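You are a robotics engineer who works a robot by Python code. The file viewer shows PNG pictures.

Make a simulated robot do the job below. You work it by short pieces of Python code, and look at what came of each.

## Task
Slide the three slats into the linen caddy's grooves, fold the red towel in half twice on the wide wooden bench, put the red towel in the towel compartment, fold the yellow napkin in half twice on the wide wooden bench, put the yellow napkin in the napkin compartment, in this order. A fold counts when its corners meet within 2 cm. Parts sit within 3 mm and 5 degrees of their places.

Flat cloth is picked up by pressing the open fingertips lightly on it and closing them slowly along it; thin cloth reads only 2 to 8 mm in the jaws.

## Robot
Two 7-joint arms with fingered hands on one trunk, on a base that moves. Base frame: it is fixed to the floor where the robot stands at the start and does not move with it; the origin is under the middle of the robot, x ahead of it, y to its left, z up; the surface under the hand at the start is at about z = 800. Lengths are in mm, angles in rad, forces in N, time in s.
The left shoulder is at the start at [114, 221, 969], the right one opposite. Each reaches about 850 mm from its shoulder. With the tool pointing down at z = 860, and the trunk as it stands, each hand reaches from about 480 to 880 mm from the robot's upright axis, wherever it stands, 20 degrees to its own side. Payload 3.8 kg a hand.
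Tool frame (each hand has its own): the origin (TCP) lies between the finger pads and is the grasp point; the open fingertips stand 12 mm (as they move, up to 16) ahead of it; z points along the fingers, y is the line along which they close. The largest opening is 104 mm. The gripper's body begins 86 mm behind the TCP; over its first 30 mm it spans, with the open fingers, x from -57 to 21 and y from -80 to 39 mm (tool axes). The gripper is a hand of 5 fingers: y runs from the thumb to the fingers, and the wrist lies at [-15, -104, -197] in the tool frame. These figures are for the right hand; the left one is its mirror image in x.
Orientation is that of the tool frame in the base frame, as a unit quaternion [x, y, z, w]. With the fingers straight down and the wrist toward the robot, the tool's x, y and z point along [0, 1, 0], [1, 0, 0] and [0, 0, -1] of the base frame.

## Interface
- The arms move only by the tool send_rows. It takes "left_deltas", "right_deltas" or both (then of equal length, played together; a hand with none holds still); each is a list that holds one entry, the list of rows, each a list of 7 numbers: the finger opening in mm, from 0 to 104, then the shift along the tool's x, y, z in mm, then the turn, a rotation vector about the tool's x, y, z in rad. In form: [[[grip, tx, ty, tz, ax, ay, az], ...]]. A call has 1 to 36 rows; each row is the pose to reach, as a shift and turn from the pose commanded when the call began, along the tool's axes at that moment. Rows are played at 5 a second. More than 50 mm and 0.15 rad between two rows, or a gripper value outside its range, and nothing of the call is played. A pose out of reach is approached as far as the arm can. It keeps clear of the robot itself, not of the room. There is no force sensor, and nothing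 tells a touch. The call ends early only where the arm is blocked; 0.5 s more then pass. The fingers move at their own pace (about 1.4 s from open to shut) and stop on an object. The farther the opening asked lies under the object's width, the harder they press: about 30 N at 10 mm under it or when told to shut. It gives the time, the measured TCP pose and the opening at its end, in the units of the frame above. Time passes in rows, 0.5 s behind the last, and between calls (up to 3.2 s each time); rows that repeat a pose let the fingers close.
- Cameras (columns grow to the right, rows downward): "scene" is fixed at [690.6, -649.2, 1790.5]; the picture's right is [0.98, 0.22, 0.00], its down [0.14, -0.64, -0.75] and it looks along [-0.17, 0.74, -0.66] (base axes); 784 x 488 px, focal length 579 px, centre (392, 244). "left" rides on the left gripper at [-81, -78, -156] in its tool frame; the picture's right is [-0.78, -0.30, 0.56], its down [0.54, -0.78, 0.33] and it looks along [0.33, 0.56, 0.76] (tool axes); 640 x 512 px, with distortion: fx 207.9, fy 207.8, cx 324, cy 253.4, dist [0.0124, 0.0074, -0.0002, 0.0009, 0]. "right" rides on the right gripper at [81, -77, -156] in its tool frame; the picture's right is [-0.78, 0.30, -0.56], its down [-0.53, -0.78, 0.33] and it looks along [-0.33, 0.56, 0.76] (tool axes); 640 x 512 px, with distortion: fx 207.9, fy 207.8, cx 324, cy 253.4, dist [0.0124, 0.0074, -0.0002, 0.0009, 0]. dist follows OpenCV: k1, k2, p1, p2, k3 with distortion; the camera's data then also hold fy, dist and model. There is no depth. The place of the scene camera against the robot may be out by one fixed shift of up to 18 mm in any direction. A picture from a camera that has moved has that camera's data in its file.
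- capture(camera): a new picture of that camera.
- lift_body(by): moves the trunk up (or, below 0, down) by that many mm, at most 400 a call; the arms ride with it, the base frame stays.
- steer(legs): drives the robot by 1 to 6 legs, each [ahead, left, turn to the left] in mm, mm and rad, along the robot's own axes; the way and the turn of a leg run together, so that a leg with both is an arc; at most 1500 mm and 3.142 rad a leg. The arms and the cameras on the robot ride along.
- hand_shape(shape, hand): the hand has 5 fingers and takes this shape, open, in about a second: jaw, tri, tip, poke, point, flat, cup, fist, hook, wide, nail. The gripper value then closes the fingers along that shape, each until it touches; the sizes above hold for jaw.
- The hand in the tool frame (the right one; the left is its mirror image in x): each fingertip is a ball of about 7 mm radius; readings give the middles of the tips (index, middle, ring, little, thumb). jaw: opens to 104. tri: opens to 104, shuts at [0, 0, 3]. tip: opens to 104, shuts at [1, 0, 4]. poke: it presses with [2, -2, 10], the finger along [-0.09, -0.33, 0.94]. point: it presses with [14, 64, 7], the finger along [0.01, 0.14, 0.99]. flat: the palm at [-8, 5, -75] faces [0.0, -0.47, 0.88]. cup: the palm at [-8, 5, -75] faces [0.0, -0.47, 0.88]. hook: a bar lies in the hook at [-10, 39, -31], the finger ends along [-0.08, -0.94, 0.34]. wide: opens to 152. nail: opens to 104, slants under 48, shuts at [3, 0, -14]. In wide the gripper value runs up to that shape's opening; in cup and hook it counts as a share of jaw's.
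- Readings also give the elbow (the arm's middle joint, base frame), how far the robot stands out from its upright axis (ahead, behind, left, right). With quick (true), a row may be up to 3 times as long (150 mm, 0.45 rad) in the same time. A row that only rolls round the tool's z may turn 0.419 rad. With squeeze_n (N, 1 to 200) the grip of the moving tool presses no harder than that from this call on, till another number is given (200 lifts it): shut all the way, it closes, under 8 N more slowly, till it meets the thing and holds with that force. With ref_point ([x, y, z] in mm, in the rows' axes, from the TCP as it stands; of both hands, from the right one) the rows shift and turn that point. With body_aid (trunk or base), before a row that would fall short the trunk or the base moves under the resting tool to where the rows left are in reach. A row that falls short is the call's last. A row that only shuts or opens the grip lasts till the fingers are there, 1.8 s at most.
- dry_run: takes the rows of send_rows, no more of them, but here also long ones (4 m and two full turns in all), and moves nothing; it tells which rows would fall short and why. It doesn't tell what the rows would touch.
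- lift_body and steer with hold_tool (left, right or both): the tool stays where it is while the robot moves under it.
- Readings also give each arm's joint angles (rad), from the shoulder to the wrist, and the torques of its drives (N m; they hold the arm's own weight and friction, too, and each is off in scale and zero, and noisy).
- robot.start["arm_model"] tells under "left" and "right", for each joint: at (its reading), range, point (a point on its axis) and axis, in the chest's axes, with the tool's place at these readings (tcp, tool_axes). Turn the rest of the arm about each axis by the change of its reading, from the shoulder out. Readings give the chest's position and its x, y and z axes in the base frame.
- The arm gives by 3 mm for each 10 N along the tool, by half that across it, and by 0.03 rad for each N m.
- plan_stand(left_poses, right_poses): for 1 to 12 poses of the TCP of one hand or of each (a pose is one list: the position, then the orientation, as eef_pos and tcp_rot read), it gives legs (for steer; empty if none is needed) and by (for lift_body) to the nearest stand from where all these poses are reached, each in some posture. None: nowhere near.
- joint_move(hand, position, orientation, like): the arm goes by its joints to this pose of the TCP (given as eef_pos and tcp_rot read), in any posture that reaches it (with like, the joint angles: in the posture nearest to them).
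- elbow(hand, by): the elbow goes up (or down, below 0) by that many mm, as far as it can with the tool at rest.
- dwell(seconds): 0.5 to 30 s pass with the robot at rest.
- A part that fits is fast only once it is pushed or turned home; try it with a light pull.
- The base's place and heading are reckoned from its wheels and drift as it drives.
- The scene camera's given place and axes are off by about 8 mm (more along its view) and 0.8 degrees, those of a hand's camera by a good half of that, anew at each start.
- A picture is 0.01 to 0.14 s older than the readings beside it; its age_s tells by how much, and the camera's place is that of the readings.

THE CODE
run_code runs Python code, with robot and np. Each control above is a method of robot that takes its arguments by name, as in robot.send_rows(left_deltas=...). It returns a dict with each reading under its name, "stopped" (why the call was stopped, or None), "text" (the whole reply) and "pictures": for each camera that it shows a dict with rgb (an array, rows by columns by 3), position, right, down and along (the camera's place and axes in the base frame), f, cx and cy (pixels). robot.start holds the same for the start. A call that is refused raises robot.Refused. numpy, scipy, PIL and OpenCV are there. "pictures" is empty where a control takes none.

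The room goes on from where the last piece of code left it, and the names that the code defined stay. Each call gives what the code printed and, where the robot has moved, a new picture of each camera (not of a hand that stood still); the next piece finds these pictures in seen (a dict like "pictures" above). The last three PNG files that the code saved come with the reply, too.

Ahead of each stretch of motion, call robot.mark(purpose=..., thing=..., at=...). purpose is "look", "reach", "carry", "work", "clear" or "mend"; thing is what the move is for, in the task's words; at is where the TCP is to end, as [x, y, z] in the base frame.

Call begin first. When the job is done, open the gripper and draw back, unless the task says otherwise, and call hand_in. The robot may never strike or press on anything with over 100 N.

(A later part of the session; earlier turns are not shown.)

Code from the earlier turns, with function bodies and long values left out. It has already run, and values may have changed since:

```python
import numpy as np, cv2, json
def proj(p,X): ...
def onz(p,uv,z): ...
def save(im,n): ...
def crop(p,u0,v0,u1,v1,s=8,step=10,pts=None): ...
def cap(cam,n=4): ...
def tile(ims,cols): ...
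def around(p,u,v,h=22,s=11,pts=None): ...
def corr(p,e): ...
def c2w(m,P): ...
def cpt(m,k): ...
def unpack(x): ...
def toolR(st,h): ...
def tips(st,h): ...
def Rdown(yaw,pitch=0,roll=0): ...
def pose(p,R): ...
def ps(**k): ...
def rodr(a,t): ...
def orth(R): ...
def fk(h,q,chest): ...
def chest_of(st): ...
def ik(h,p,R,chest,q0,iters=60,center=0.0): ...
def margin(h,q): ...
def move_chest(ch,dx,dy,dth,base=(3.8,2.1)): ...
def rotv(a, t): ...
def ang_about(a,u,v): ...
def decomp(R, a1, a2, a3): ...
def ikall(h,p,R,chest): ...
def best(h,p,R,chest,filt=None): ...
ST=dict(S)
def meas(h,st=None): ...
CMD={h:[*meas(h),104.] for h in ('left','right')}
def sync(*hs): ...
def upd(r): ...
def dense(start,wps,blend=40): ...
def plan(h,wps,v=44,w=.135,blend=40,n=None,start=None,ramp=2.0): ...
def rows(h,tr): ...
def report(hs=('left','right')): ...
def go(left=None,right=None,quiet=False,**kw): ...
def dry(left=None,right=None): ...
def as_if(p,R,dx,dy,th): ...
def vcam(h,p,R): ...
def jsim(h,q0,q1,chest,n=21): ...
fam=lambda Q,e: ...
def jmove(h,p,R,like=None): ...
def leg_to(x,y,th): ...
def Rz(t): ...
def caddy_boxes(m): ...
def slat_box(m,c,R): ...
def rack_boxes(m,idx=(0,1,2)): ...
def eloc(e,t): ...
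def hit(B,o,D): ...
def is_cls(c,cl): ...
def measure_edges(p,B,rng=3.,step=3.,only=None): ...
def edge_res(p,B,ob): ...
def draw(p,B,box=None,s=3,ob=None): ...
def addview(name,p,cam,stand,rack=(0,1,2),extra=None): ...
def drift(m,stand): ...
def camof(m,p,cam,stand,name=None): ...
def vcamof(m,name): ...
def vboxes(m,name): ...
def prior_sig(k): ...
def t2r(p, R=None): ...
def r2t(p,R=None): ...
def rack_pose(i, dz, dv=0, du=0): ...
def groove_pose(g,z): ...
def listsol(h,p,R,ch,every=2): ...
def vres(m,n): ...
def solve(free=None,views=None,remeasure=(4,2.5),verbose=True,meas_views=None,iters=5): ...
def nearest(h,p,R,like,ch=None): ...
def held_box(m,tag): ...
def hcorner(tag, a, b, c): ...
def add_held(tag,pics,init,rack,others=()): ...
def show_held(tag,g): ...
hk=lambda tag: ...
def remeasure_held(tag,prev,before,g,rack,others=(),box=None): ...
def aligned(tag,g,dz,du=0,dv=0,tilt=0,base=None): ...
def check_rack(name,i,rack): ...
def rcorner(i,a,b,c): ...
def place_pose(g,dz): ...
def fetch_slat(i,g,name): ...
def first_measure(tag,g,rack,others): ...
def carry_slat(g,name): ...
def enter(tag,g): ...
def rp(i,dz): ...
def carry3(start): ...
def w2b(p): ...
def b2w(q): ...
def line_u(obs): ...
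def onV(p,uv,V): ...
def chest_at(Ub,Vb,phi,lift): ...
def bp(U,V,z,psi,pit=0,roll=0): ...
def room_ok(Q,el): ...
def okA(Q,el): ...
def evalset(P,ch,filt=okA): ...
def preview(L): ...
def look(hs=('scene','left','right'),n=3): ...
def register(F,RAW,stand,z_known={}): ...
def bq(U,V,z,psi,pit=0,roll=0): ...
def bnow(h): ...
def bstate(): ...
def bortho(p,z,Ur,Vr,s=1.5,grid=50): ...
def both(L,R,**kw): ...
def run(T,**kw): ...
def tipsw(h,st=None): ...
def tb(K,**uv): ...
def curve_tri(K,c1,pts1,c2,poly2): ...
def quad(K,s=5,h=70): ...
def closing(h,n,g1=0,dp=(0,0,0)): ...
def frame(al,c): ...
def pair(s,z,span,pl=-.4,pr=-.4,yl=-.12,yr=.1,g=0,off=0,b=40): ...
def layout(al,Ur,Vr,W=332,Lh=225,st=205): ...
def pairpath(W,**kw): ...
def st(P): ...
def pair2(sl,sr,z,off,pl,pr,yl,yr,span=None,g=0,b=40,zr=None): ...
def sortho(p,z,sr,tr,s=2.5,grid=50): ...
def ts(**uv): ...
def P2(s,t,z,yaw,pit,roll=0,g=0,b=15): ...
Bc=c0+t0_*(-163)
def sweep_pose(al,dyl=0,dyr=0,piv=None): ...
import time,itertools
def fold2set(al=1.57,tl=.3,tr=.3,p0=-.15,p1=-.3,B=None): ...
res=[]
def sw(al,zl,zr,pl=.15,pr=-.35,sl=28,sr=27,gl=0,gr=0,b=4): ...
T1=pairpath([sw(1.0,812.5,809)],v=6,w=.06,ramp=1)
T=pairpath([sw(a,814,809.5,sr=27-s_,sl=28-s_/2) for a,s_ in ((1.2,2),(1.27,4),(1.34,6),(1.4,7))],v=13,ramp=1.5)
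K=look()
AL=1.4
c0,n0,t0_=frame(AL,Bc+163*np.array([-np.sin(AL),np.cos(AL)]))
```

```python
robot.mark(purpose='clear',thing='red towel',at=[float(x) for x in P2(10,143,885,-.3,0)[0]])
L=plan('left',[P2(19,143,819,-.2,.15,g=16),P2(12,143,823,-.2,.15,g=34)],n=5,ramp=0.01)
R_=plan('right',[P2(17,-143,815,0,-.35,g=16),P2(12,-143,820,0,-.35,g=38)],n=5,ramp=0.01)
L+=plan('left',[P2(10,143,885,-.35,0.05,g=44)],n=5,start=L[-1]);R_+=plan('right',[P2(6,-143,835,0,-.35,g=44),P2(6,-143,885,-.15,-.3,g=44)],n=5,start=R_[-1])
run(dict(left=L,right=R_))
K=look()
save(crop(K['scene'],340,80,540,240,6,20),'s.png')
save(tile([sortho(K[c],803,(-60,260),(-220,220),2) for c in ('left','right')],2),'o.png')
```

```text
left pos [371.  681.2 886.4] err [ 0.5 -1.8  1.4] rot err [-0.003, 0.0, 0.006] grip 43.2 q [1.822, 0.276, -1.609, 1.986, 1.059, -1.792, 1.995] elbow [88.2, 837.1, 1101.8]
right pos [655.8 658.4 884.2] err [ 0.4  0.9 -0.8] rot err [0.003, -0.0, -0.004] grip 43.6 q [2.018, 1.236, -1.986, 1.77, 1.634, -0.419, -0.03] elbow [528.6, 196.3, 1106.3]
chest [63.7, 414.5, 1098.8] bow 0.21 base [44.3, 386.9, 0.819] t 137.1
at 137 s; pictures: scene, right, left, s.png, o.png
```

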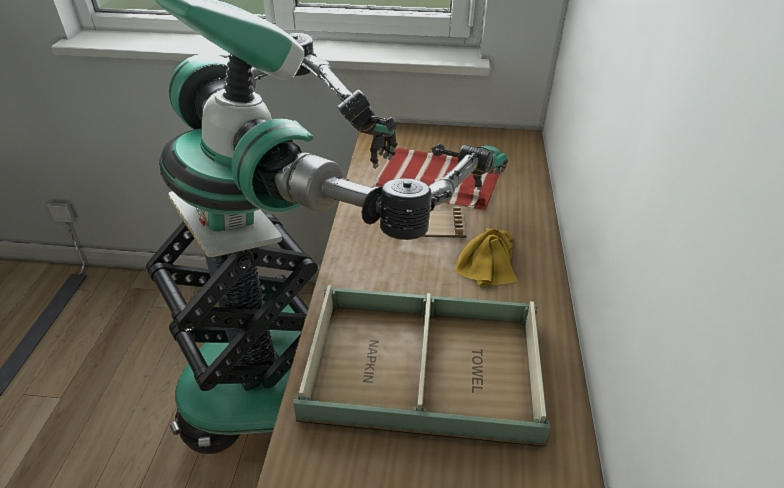

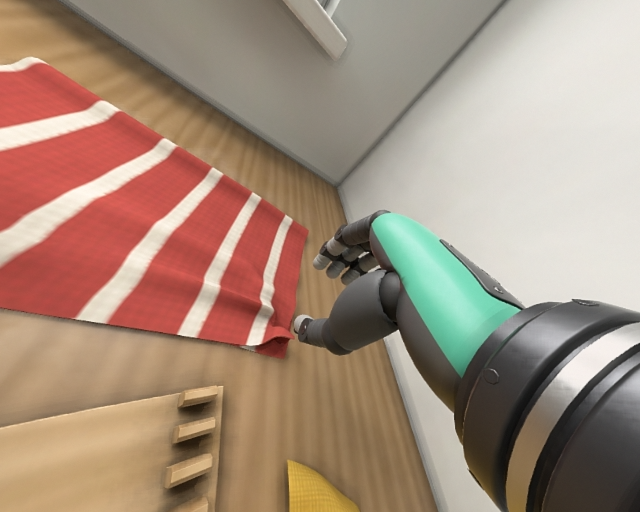

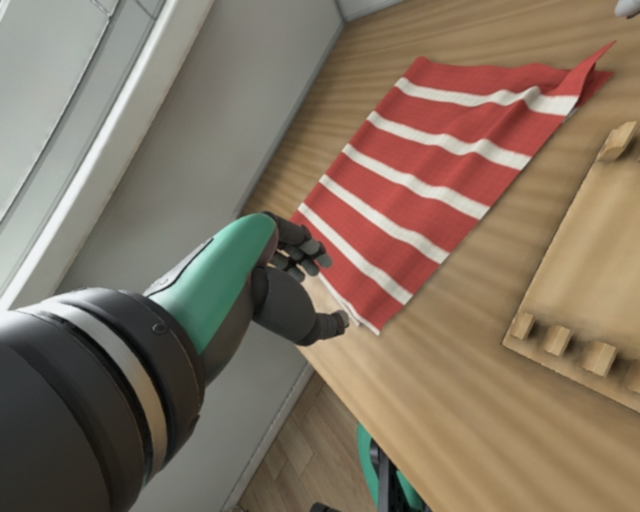

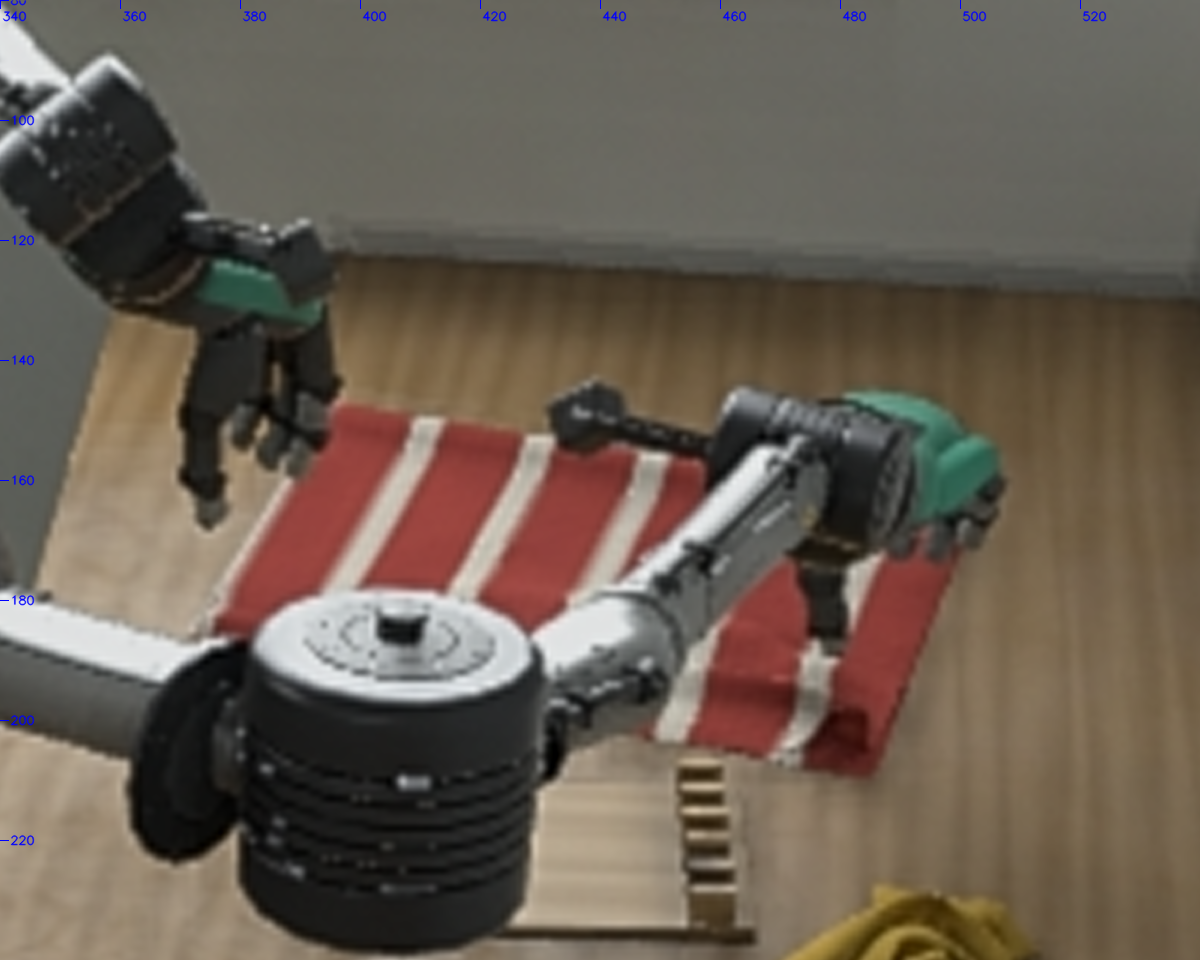

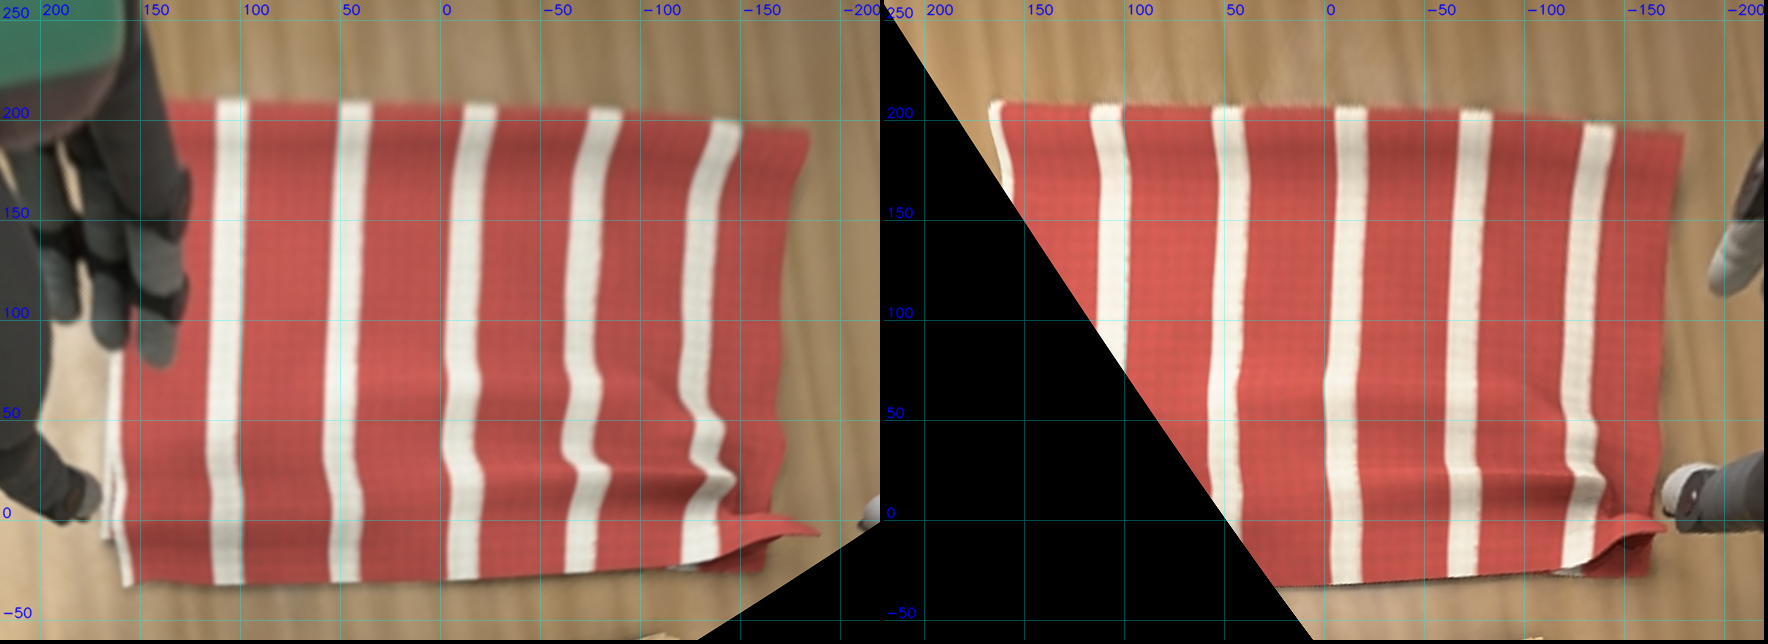

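```python
K=look(n=5)
save(tile([crop(K['left'],320,270,430,360,8,10),crop(K['left'],520,20,630,130,8,10)],2),'l.png')
save(tile([crop(K['right'],220,290,330,380,8,10),crop(K['scene'],455,180,505,225,16,5)],2),'r.png')
```

```text
at 137 s; pictures: l.png, r.png
```

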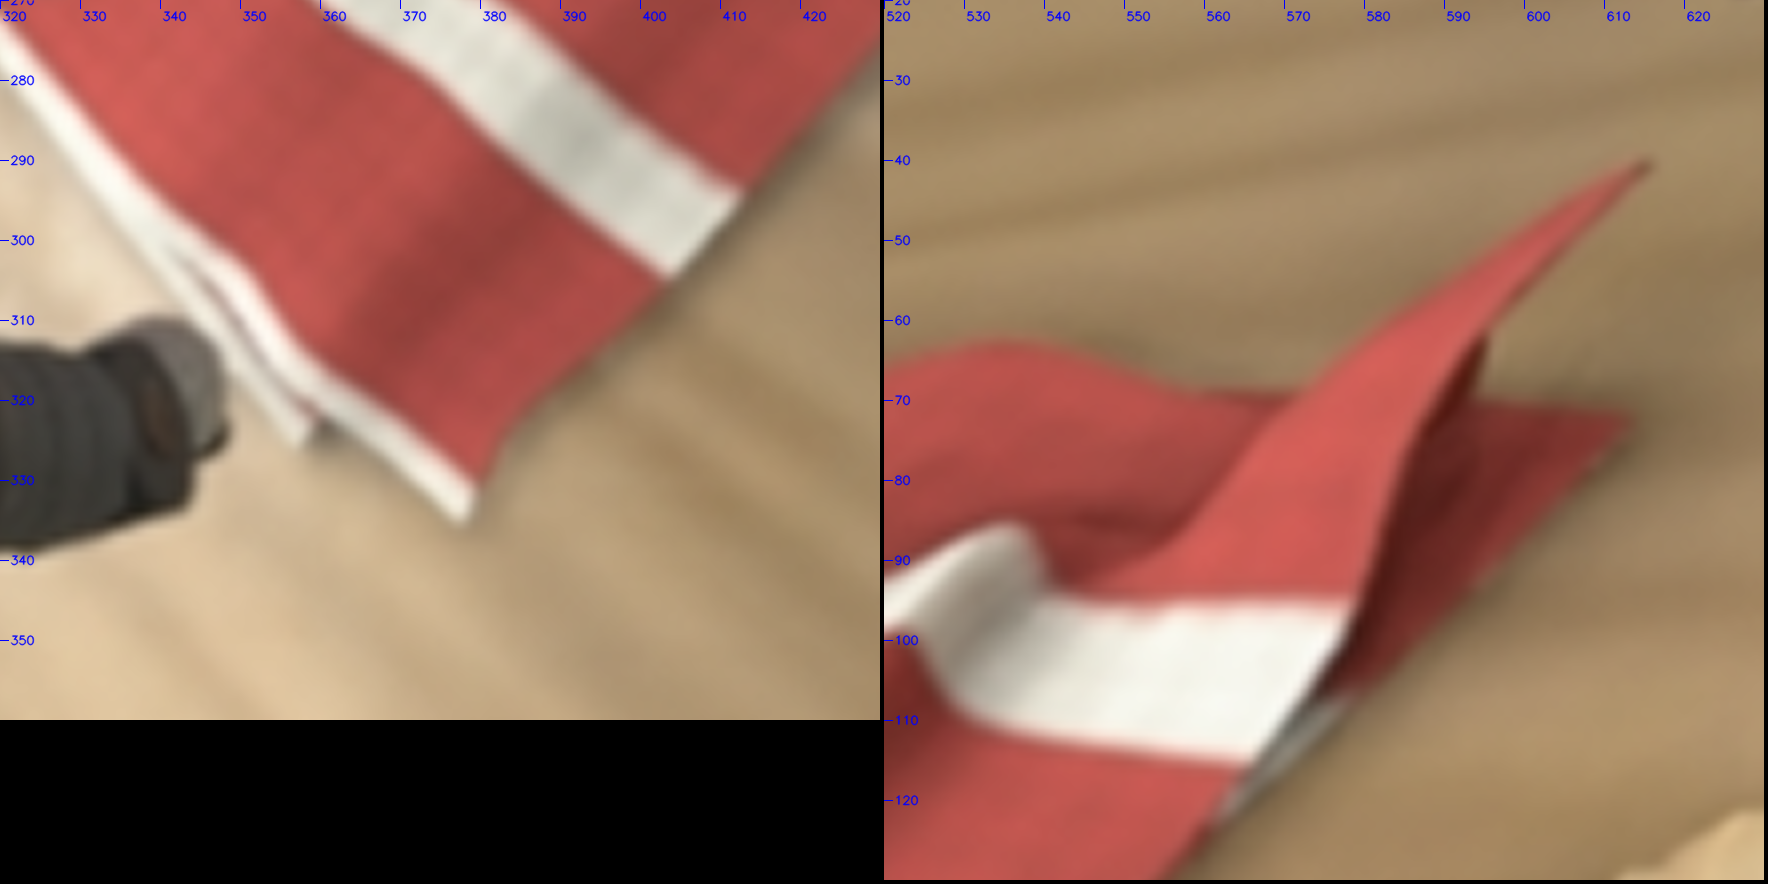

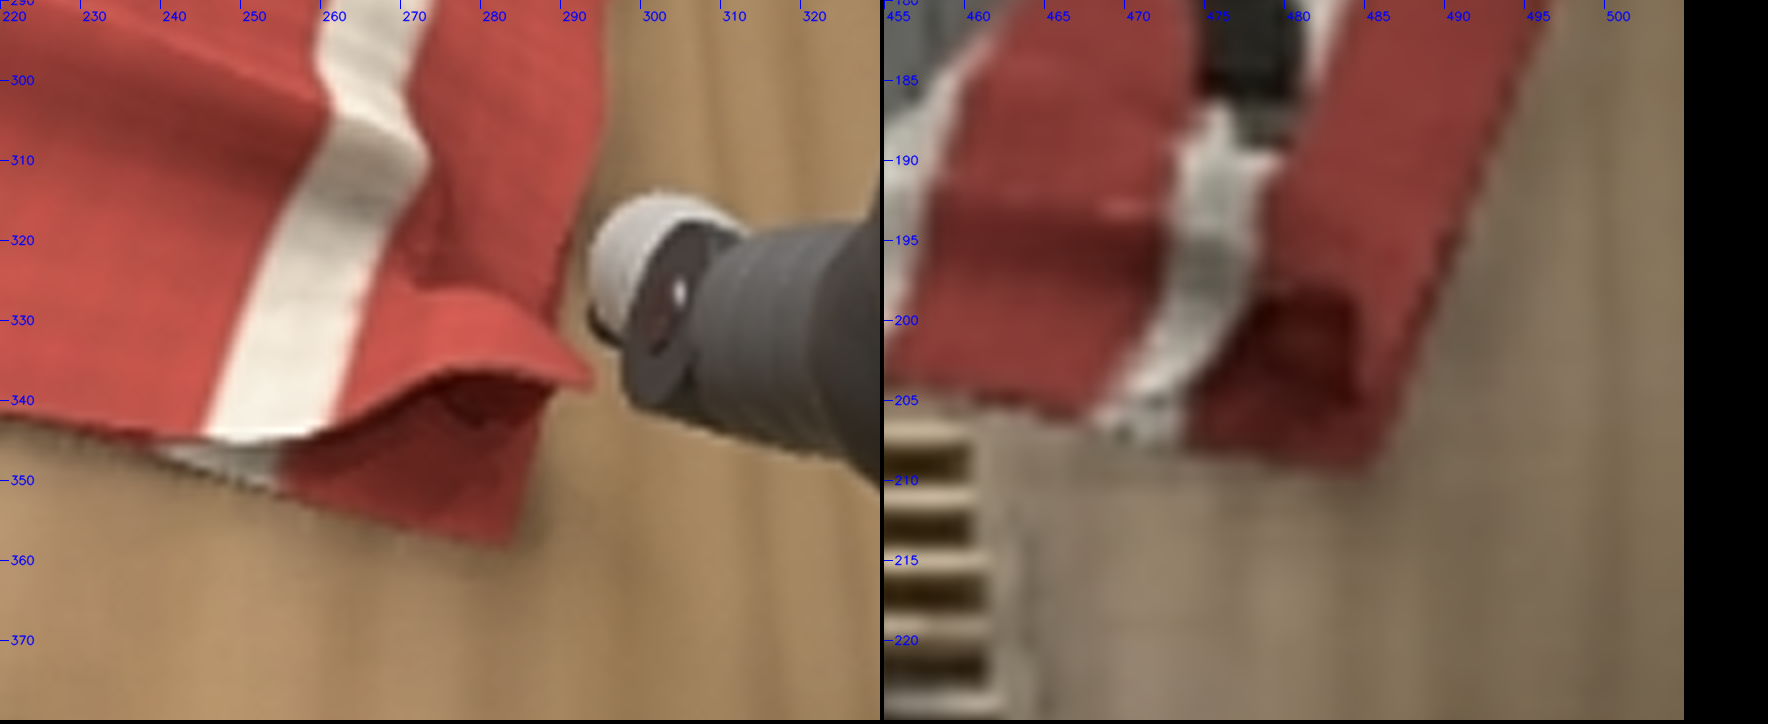

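```python
print('Btop',ts(left=(616,40),right=(294,338)));print('Bbot',ts(left=(613.5,72),right=(283.5,358.5)))
print('s5 top L',ts(left=(566,115.5),right=(245,344.5)),'R',ts(left=(579,95),right=(261,344)))
print('arch',ts(left=(590,67),right=(276,336)), 'under',ts(left=(593,72),right=(280,343)))
print('Atop',st(w2b(onz(K['left'],(377.5,335.5),803))),'Abot',st(w2b(onz(K['left'],(357.5,326.3),801))))
print('spineR',ts(left=(419.5,56),right=(308,228)))
print(c0,n0,t0_)
save(crop(K['right'],120,380,260,512,5,20),'r.png')
```

```text
Btop ([-19.0, -152.4, 835.3], np.float64(0.7))
Bbot ([-25.9, -162.9, 800.4], np.float64(1.4))
s5 top L ([-23.7, -117.8, 805.1], np.float64(1.0)) R ([-21.9, -130.7, 812.0], np.float64(1.5))
arch ([-18.5, -136.3, 830.5], np.float64(2.0)) under ([-17.3, -149.7, 813.8], np.float64(1.3))
Atop [-33.4 158.6 803. ] Abot [ -9.4 170.1 801. ]
spineR ([176.7, -169.3, 817.0], np.float64(0.4))
[246.84 607.48] [0.17 0.99] [-0.99  0.17]
at 137 s; pictures: r.png
```

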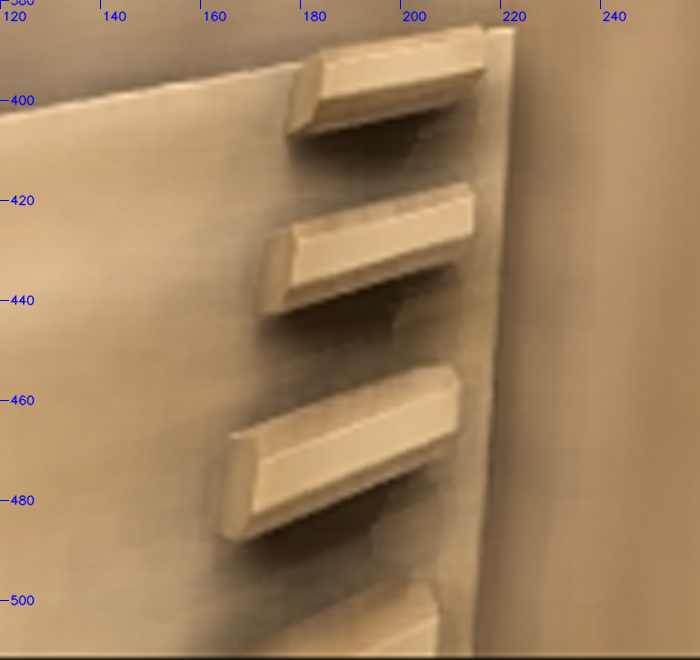

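```python
def s2b(s,t): return c0+n0*s+t0_*t
Abot=s2b(-9.4,170.1);Bbot=s2b(-25.9,-162.9);Atop=s2b(-33.4,158.6);Btop=s2b(-19,-152.4)
d=Abot-Bbot;AL=float(np.arctan2(-d[0],d[1]));c0,n0,t0_=frame(AL,(Abot+Bbot)/2);print(AL,c0)
print(st([*Atop,803]),st([*Btop,835]),st([*Abot,801]))
def tipst(h):
    p,R=meas(h);return ((np.array(ST[h+'_fingertips'] if h+'_fingertips' in ST else t2r(tipsw(h)))-p)@R).round(1)
print(tipst('left'),tipst('right'))
print('crestL',ts(left=(302,206),right=(108,103)),ts(left=(323,177),right=(167,142)),ts(left=(346,147),right=(217,172)),ts(left=(371,115),right=(256,196)),ts(left=(399,81),right=(289,217)))
```

```text
1.3504909414754054 [240.3 590.7]
[-23.4 154.  803. ] [   6.4 -155.9  835. ] [  0.  166.7 801. ]
[[  80.6 -702.1  921. ]
 [  64.6 -695.   921. ]
 [  48.  -686.7  924.4]
 [  36.6 -677.7  935.5]
 [  50.6 -752.   924.5]] [[  489.1  -988.9   613.2]
 [  506.1  -991.6   611.3]
 [  521.4  -996.2   615.3]
 [  537.5 -1001.3   625.3]
 [  481.7 -1044.6   596.8]]
crestL ([199.1, 108.0, 816.5], np.float64(0.2)) ([201.0, 50.5, 815.9], np.float64(1.4)) ([208.1, -9.0, 812.5], np.float64(0.8)) ([209.2, -68.3, 812.6], np.float64(0.7)) ([208.9, -127.9, 811.9], np.float64(0.3))
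at 137 s; pictures: none, as the robot has not moved
```

```python
print(ST['left_fingertips'],ST['right_fingertips'])
GL=P2(1,138,812,-.15,0,g=21);GR=P2(7,-148,823,0,-.3,g=30)
robot.mark(purpose='mend',thing='red towel',at=[float(x) for x in GL[0]])
L=plan('left',[P2(1,138,850,-.15,0,g=21),P2(1,138,826,-.15,0,g=21)],v=16,n=7);R_=plan('right',[P2(7,-148,866,0,-.3,g=30),P2(7,-148,846,0,-.3,g=30)],v=16,n=7)
run(dict(left=L,right=R_))
K=look()
allt=np.r_[tipsw('left'),tipsw('right')]
for h in ('left','right'):print(h,st(w2b(r2t(meas(h)[0]))),st(w2b(tipsw(h))).tolist())
drop=tipsw('left').copy();drop[:,2]=802
save(tile([crop(K['left'],270,240,400,360,6,10,pts=proj(K['left'],np.r_[tipsw('left'),drop])),crop(K['right'],240,230,370,350,6,10,pts=proj(K['right'],tipsw('right')))],2),'t.png')
save(tile([sortho(K[c],803,(-60,120),(-220,220),2) for c in ('left','right')],2),'o.png')
```

```text
[[-6.9, 28.7, 3.8], [10.6, 28.6, 3.4], [29.1, 29.3, -0.4], [42.9, 32.3, -12.0], [0.1, -29.2, 2.9]] [[6.3, 28.6, 4.0], [-11.0, 29.4, 5.0], [-26.6, 29.8, -0.1], [-42.7, 31.6, -11.2], [0.3, -29.6, 3.1]]
left pos [371.8 661.4 826.3] err [ 1.1 -1.7  0.3] rot err [-0.001, -0.004, 0.002] grip 21.3 q [1.766, 0.147, -1.745, 1.925, 0.993, -1.826, 2.244] elbow [119.7, 816.3, 1079.1]
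right pos [656.1 634.6 845.9] err [ 0.9  1.1 -0.1] rot err [0.002, -0.002, -0.009] grip 29.6 q [1.874, 1.285, -1.92, 1.733, 1.932, -0.394, -0.457] elbow [523.4, 182.9, 1087.4]
chest [64.1, 412.5, 1095.8] bow 0.211 base [44.3, 386.9, 0.819] t 138.9
left [ -0.6 136.7 826.3] [[15.0, 128.0, 822.6], [18.9, 145.1, 822.2], [20.5, 161.7, 826.0], [25.3, 175.8, 838.8], [-17.6, 139.1, 824.1]]
right [   8.2 -148.8  845.9] [[31.0, -143.1, 848.5], [30.2, -159.4, 848.7], [29.9, -176.2, 853.4], [28.3, -192.1, 864.7], [-13.0, -148.4, 835.5]]
at 139 s; pictures: scene, right, left, t.png, o.png
```

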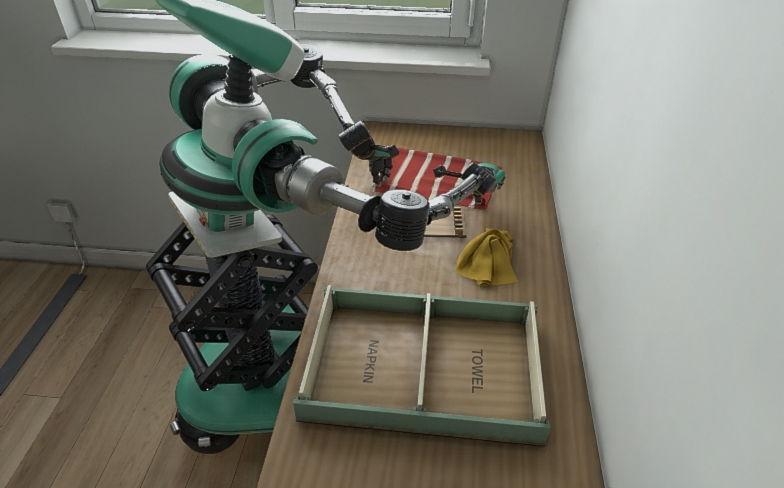

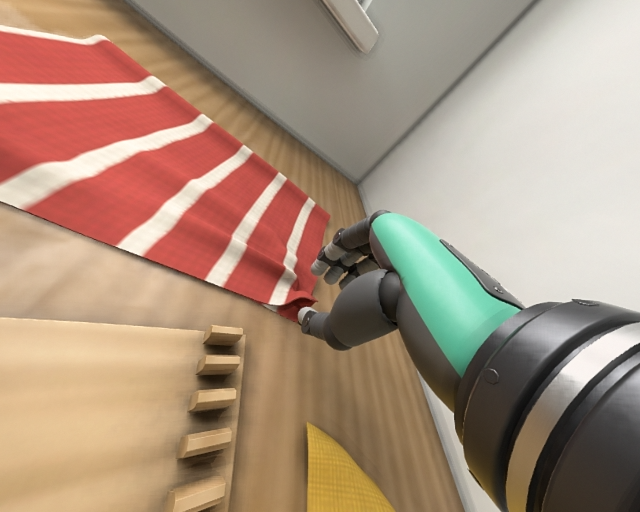

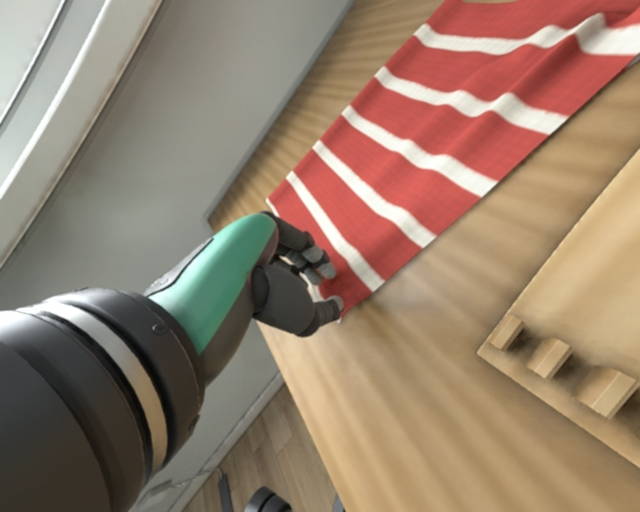

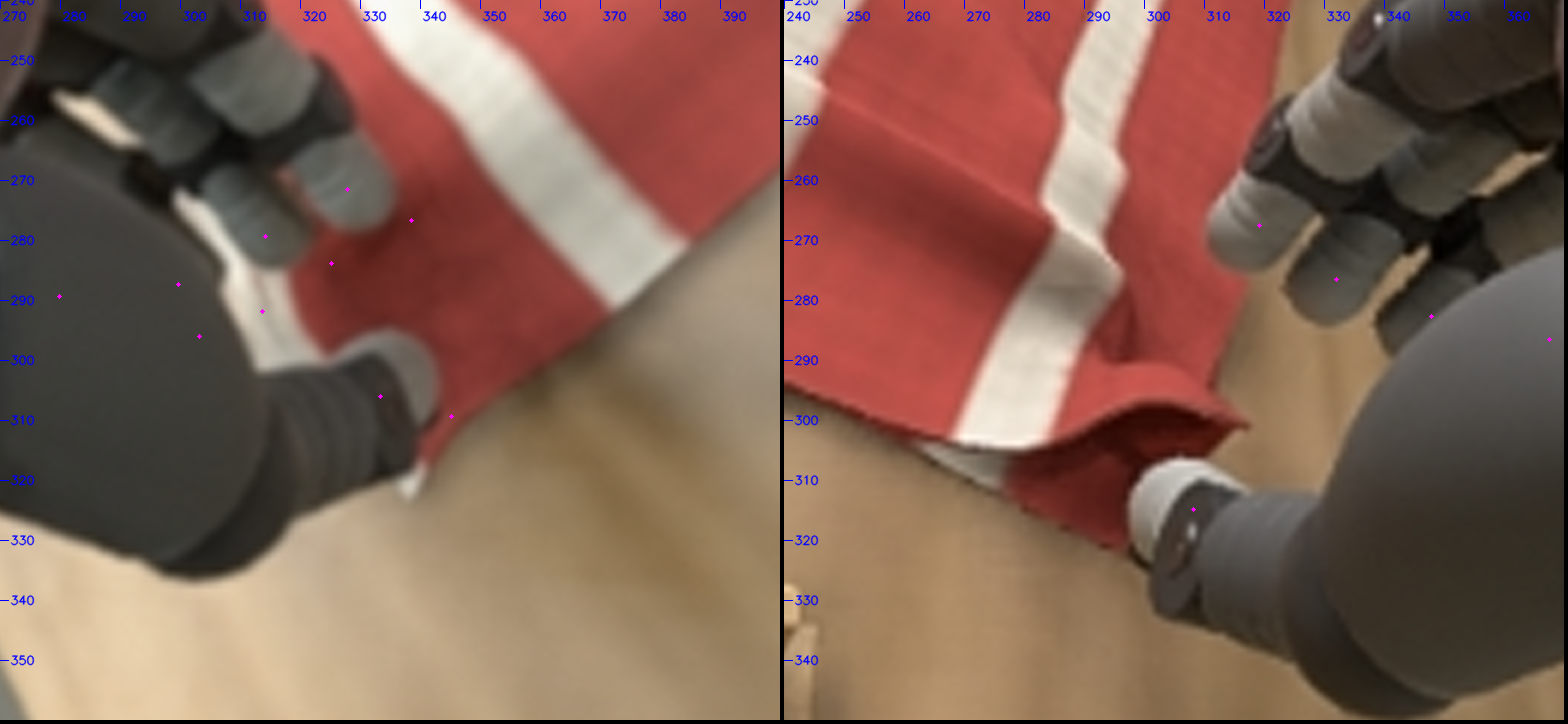

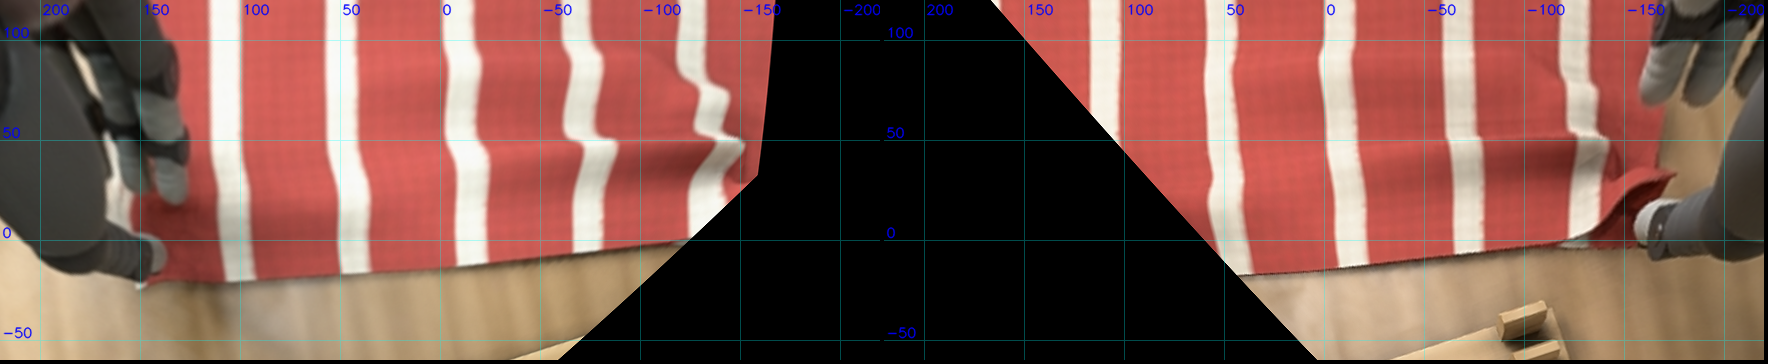

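```python
L=plan('left',[P2(5,137,817,-.15,-.07,g=21),P2(5,137,809.5,-.15,-.07,g=21)],n=4,ramp=1);R_=plan('right',[P2(6,-147.5,822,0,-.3,g=30)],n=4,ramp=1)
go(left=L+L[-1:],right=R_+R_[-1:])
print(st(w2b(tipsw('left'))).tolist())
fw=CMD['left'][1][:,1].copy();fw[2]=0
go(left=closing('left',7,0,fw*9),right=closing('right',7,0))
L=plan('left',[P2(22,137,850,-.15,-.15,g=0)],n=5);R_=plan('right',[P2(10,-152,858,0,-.3,g=0)],n=5)
run(dict(left=L,right=R_))
K=look()
for h in ('left','right'):print(h,st(w2b(r2t(meas(h)[0]))),st(w2b(tipsw(h))).tolist())
save(tile([crop(K['left'],270,240,400,360,6,10),crop(K['right'],240,230,370,350,6,10)],2),'t.png')
save(tile([sortho(K[c],803,(-60,260),(-220,220),2) for c in ('left','right')],2),'o.png')
```

```text
left pos [373.1 665.6 812.2] err [ 1.  -1.4  2.7] rot err [0.0, -0.005, 0.001] grip 23.3 q [1.754, 0.115, -1.799, 1.913, 0.925, -1.838, 2.279] elbow [125.9, 810.8, 1071.8]
right pos [653.5 633.7 821.5] err [-1.1  1.1 -0.5] rot err [0.004, -0.001, -0.007] grip 29.6 q [1.81, 1.272, -1.915, 1.717, 1.955, -0.344, -0.504] elbow [525.0, 186.7, 1079.2]
chest [62.8, 411.5, 1096.4] bow 0.211 base [44.3, 386.9, 0.819] t 140.4
[[20.1, 127.9, 809.6], [22.3, 145.4, 810.1], [24.8, 161.0, 813.1], [28.7, 175.2, 826.1], [-13.7, 139.7, 809.6]]
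left pos [376.  675.2 811.8] err [ 1.4 -0.4  2.3] rot err [0.003, -0.009, 0.001] grip 0.0 q [1.763, 0.124, -1.813, 1.899, 0.923, -1.813, 2.267] elbow [125.3, 809.8, 1075.0]
right pos [653.8 634.8 821.8] err [-0.8  2.2 -0.2] rot err [0.002, -0.0, -0.007] grip 1.9 q [1.805, 1.265, -1.913, 1.71, 1.962, -0.342, -0.511] elbow [527.0, 189.6, 1085.0]
chest [63.7, 412.2, 1097.9] bow 0.209 base [44.3, 386.9, 0.819] t 143.0
left pos [374.3 681.4 850.8] err [ 0.  -2.4  0.8] rot err [-0.0, 0.0, 0.003] grip 0.0 q [1.864, 0.117, -1.801, 1.943, 0.974, -1.874, 2.278] elbow [125.5, 811.8, 1107.7]
right pos [660.1 635.9 856.7] err [ 0.6 -0.1 -1.3] rot err [0.002, -0.0, -0.007] grip 0.5 q [1.922, 1.274, -1.946, 1.721, 1.957, -0.412, -0.463] elbow [525.2, 185.7, 1091.7]
chest [64.7, 412.4, 1096.9] bow 0.211 base [44.3, 386.9, 0.819] t 145.3
left [ 19.6 136.7 850.8] [[18.5, 130.6, 847.7], [23.8, 147.3, 848.6], [27.7, 164.0, 850.2], [29.6, 177.6, 863.6], [24.1, 138.0, 851.9]]
right [  10.  -152.6  856.7] [[18.4, -145.1, 855.2], [17.3, -165.3, 856.0], [10.7, -180.1, 855.6], [8.7, -194.4, 869.4], [10.3, -152.8, 858.0]]
at 146 s; pictures: scene, right, left, t.png, o.png
```

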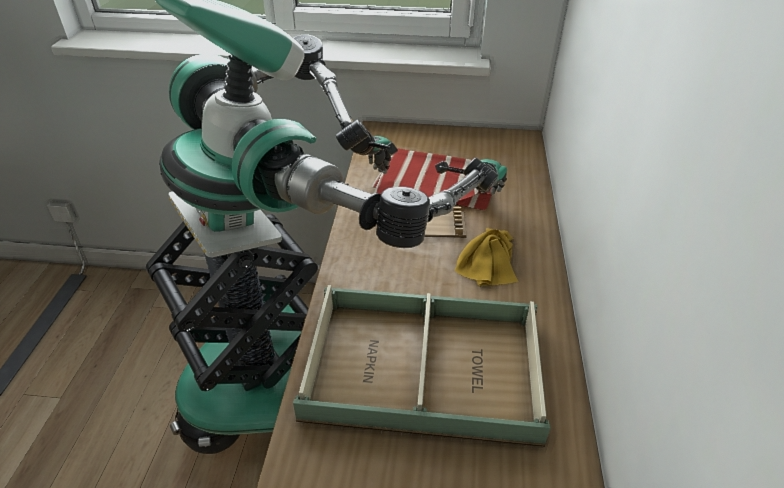

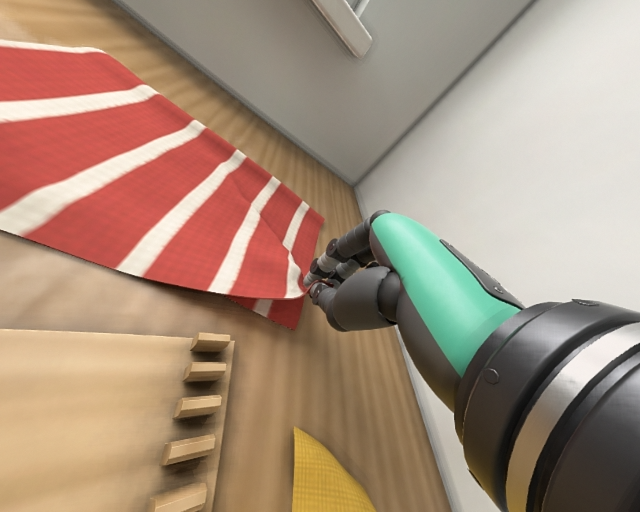

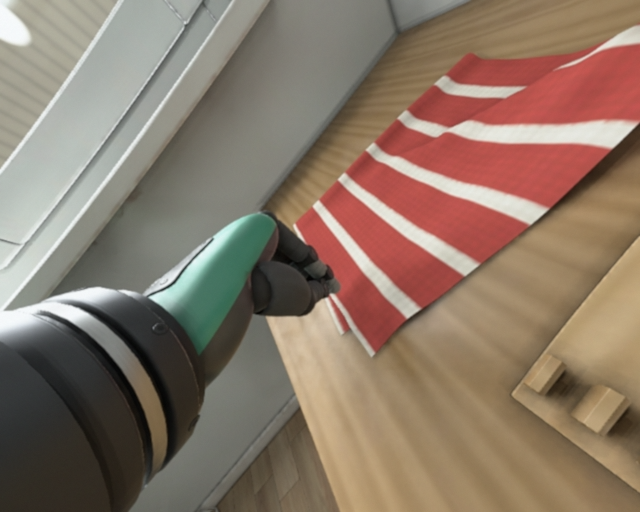

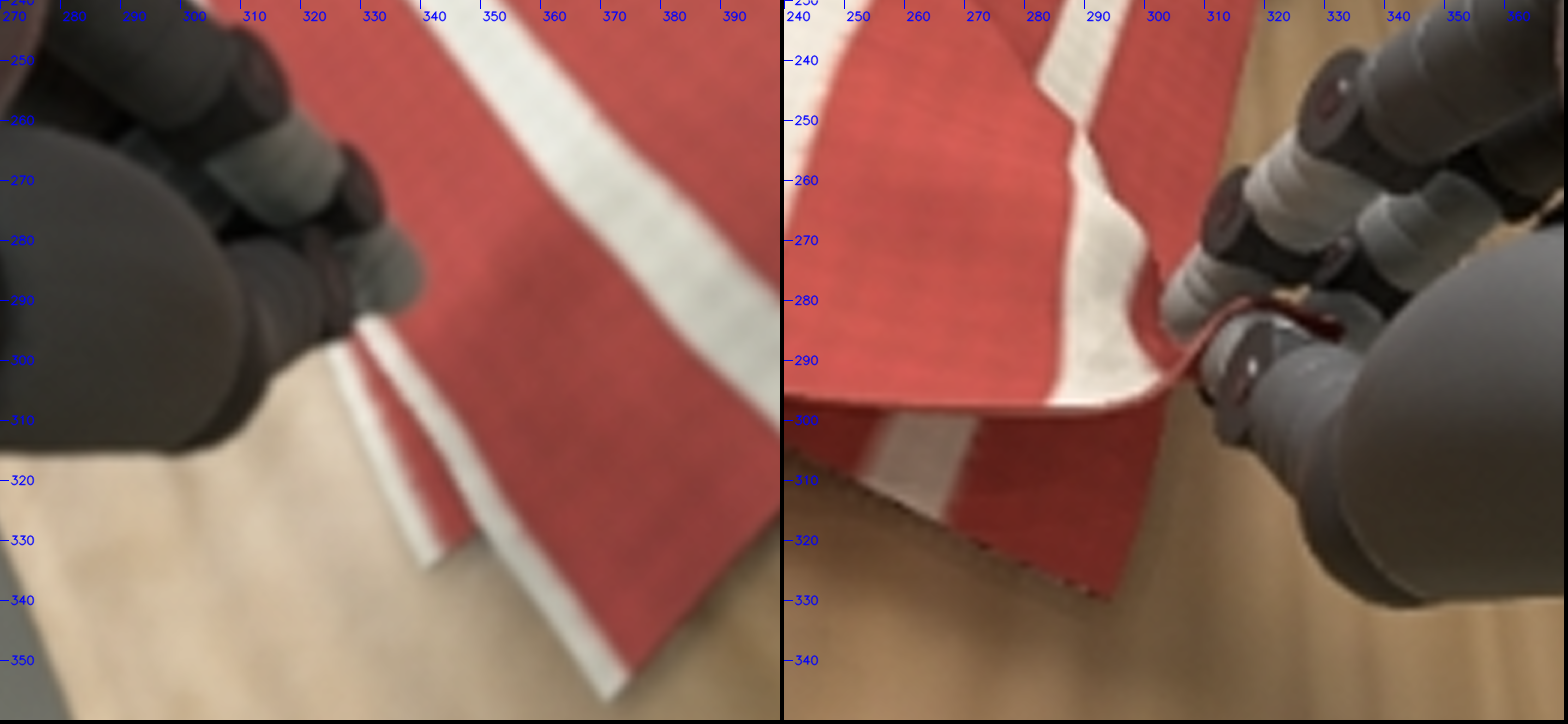

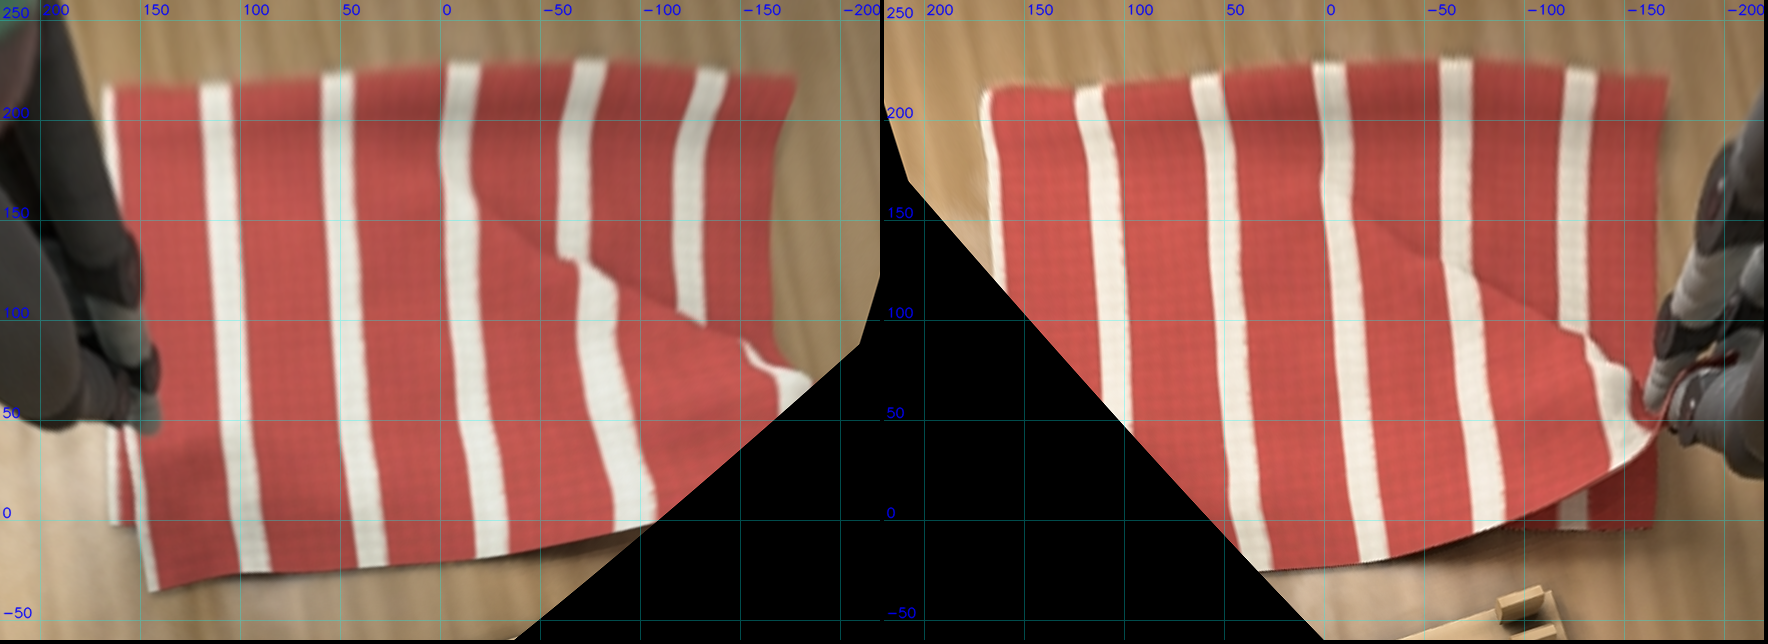

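```python
for uv in [(371.5,357),(390,336),(406,318),(420,307),(341.5,335)]: print(uv,st(w2b(onz(K['left'],uv,801.5))))
print(w2b(onz(K['left'],(371.5,357),806)).round(1))
GL=P2(0,129,809,-.15,-.1,g=33)
robot.mark(purpose='mend',thing='red towel',at=[float(x) for x in GL[0]])
L=plan('left',[P2(0,129,835,-.15,-.1,g=33),P2(0,129,818,-.15,-.1,g=33)],n=5)
run(dict(left=L))
K=look()
print(st(w2b(tipsw('left'))).tolist())
drop=tipsw('left').copy();drop[:,2]=801.5
save(crop(K['left'],270,240,400,360,7,10,pts=proj(K['left'],np.r_[tipsw('left'),drop])),'t.png')
```

```text
(371.5, 357) [-35.7 145.9 801.5]
(390, 336) [-29.8 121.1 801.5]
(406, 318) [-24.7 100.  801.5]
(420, 307) [-23.7  84.5 801.5]
(341.5, 335) [ -2.4 165.  801.5]
[ 91.4 586.  806. ]
left pos [379.1 659.3 819.5] err [-0.4 -1.7  1.5] rot err [0.006, -0.007, 0.001] grip 32.9 q [1.791, 0.058, -1.824, 1.885, 0.948, -1.848, 2.313] elbow [138.4, 797.7, 1084.9]
chest [64.7, 412.4, 1096.9] bow 0.211 base [44.3, 386.9, 0.819] t 147.2
[[20.0, 119.4, 818.2], [23.4, 136.7, 818.2], [26.9, 153.7, 822.0], [29.4, 167.0, 834.0], [-25.2, 133.1, 813.8]]
at 147 s; pictures: scene, left, t.png
```

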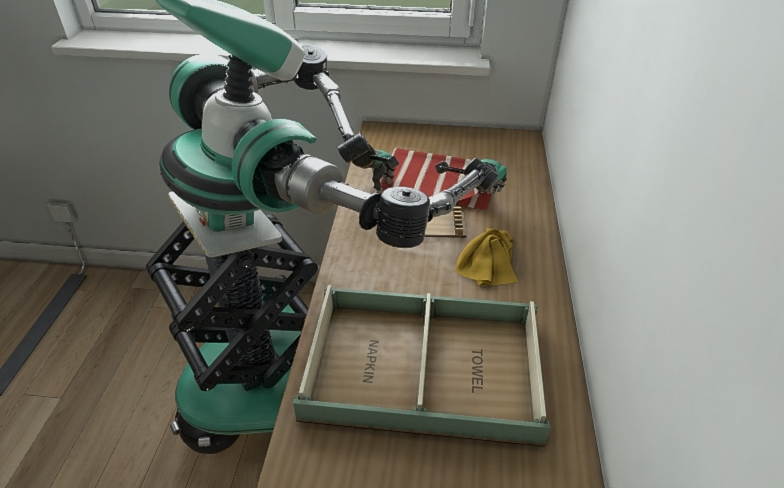

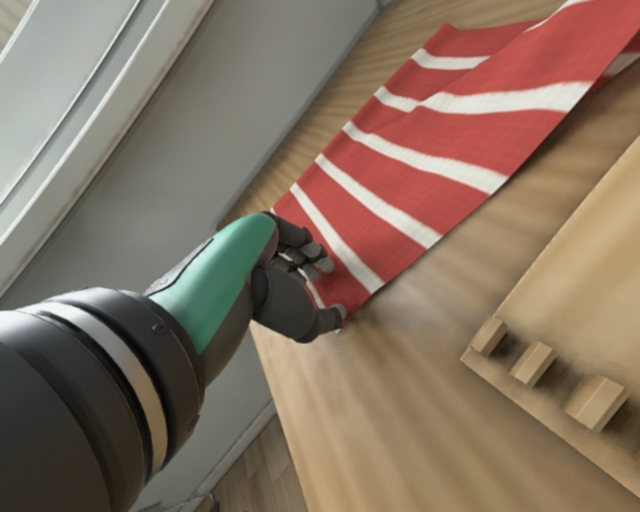

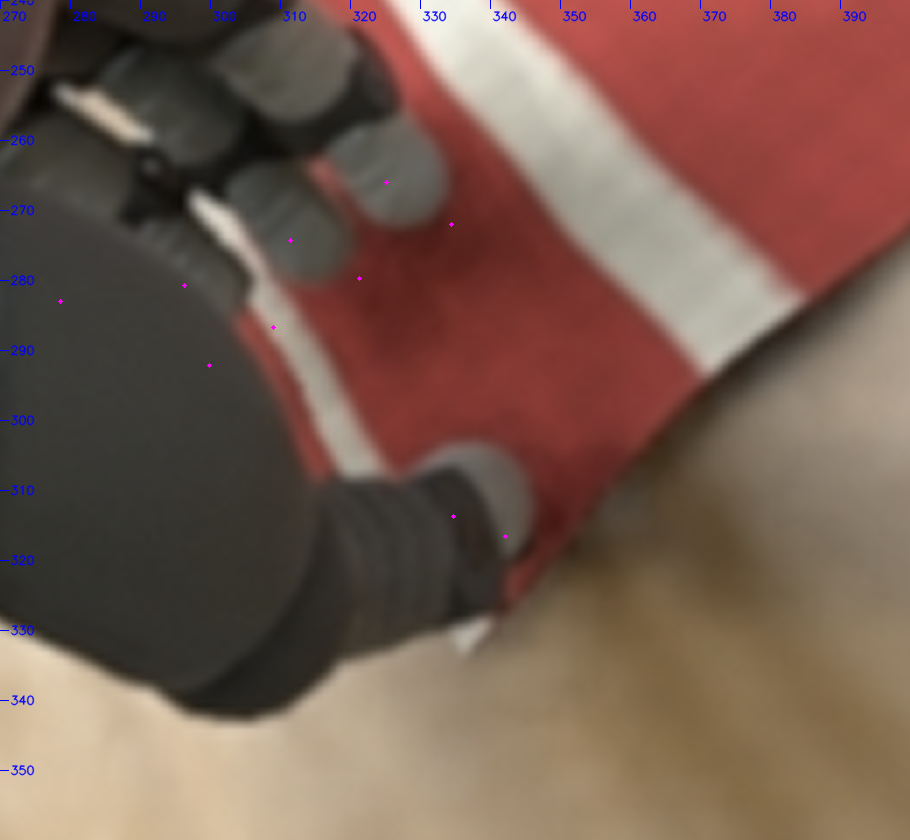

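```python
L=plan('left',[P2(0,129,808.5,-.15,-.075,g=33)],n=3,ramp=1)
go(left=L+L[-1:])
print(st(w2b(tipsw('left'))).tolist())
K=look(('left',));K0=K
L=plan('left',[P2(0,129,808.5,-.15,-.14,g=0)],n=9,ramp=.01)
go(left=L)
print(st(w2b(tipsw('left'))).tolist())
K=look()
save(tile([crop(K0['left'],270,240,400,360,6,10),crop(K['left'],270,240,400,360,6,10)],2),'t.png')
```

```text
left pos [379.5 659.6 814.4] err [ 0.  -1.4  5.9] rot err [-0.005, -0.007, 0.001] grip 33.7 q [1.775, 0.072, -1.815, 1.873, 0.953, -1.82, 2.293] elbow [135.3, 800.5, 1081.6]
chest [62.8, 412.0, 1098.0] bow 0.209 base [44.3, 386.9, 0.819] t 148.2
[[20.3, 119.0, 812.3], [23.7, 136.3, 812.2], [27.3, 153.3, 815.9], [30.3, 166.6, 827.8], [-24.4, 132.8, 809.4]]
left pos [379.4 660.8 811.5] err [-0.1 -0.2  3. ] rot err [0.002, -0.012, 0.004] grip 8.7 q [1.782, 0.035, -1.862, 1.871, 0.916, -1.848, 2.339] elbow [143.3, 793.3, 1084.5]
chest [63.3, 412.4, 1099.2] bow 0.208 base [44.3, 386.9, 0.819] t 150.5
[[8.7, 125.9, 809.7], [12.0, 138.0, 810.4], [10.0, 155.6, 810.7], [11.5, 170.7, 824.0], [-2.9, 130.1, 812.4]]
at 150 s; pictures: scene, left, t.png
```

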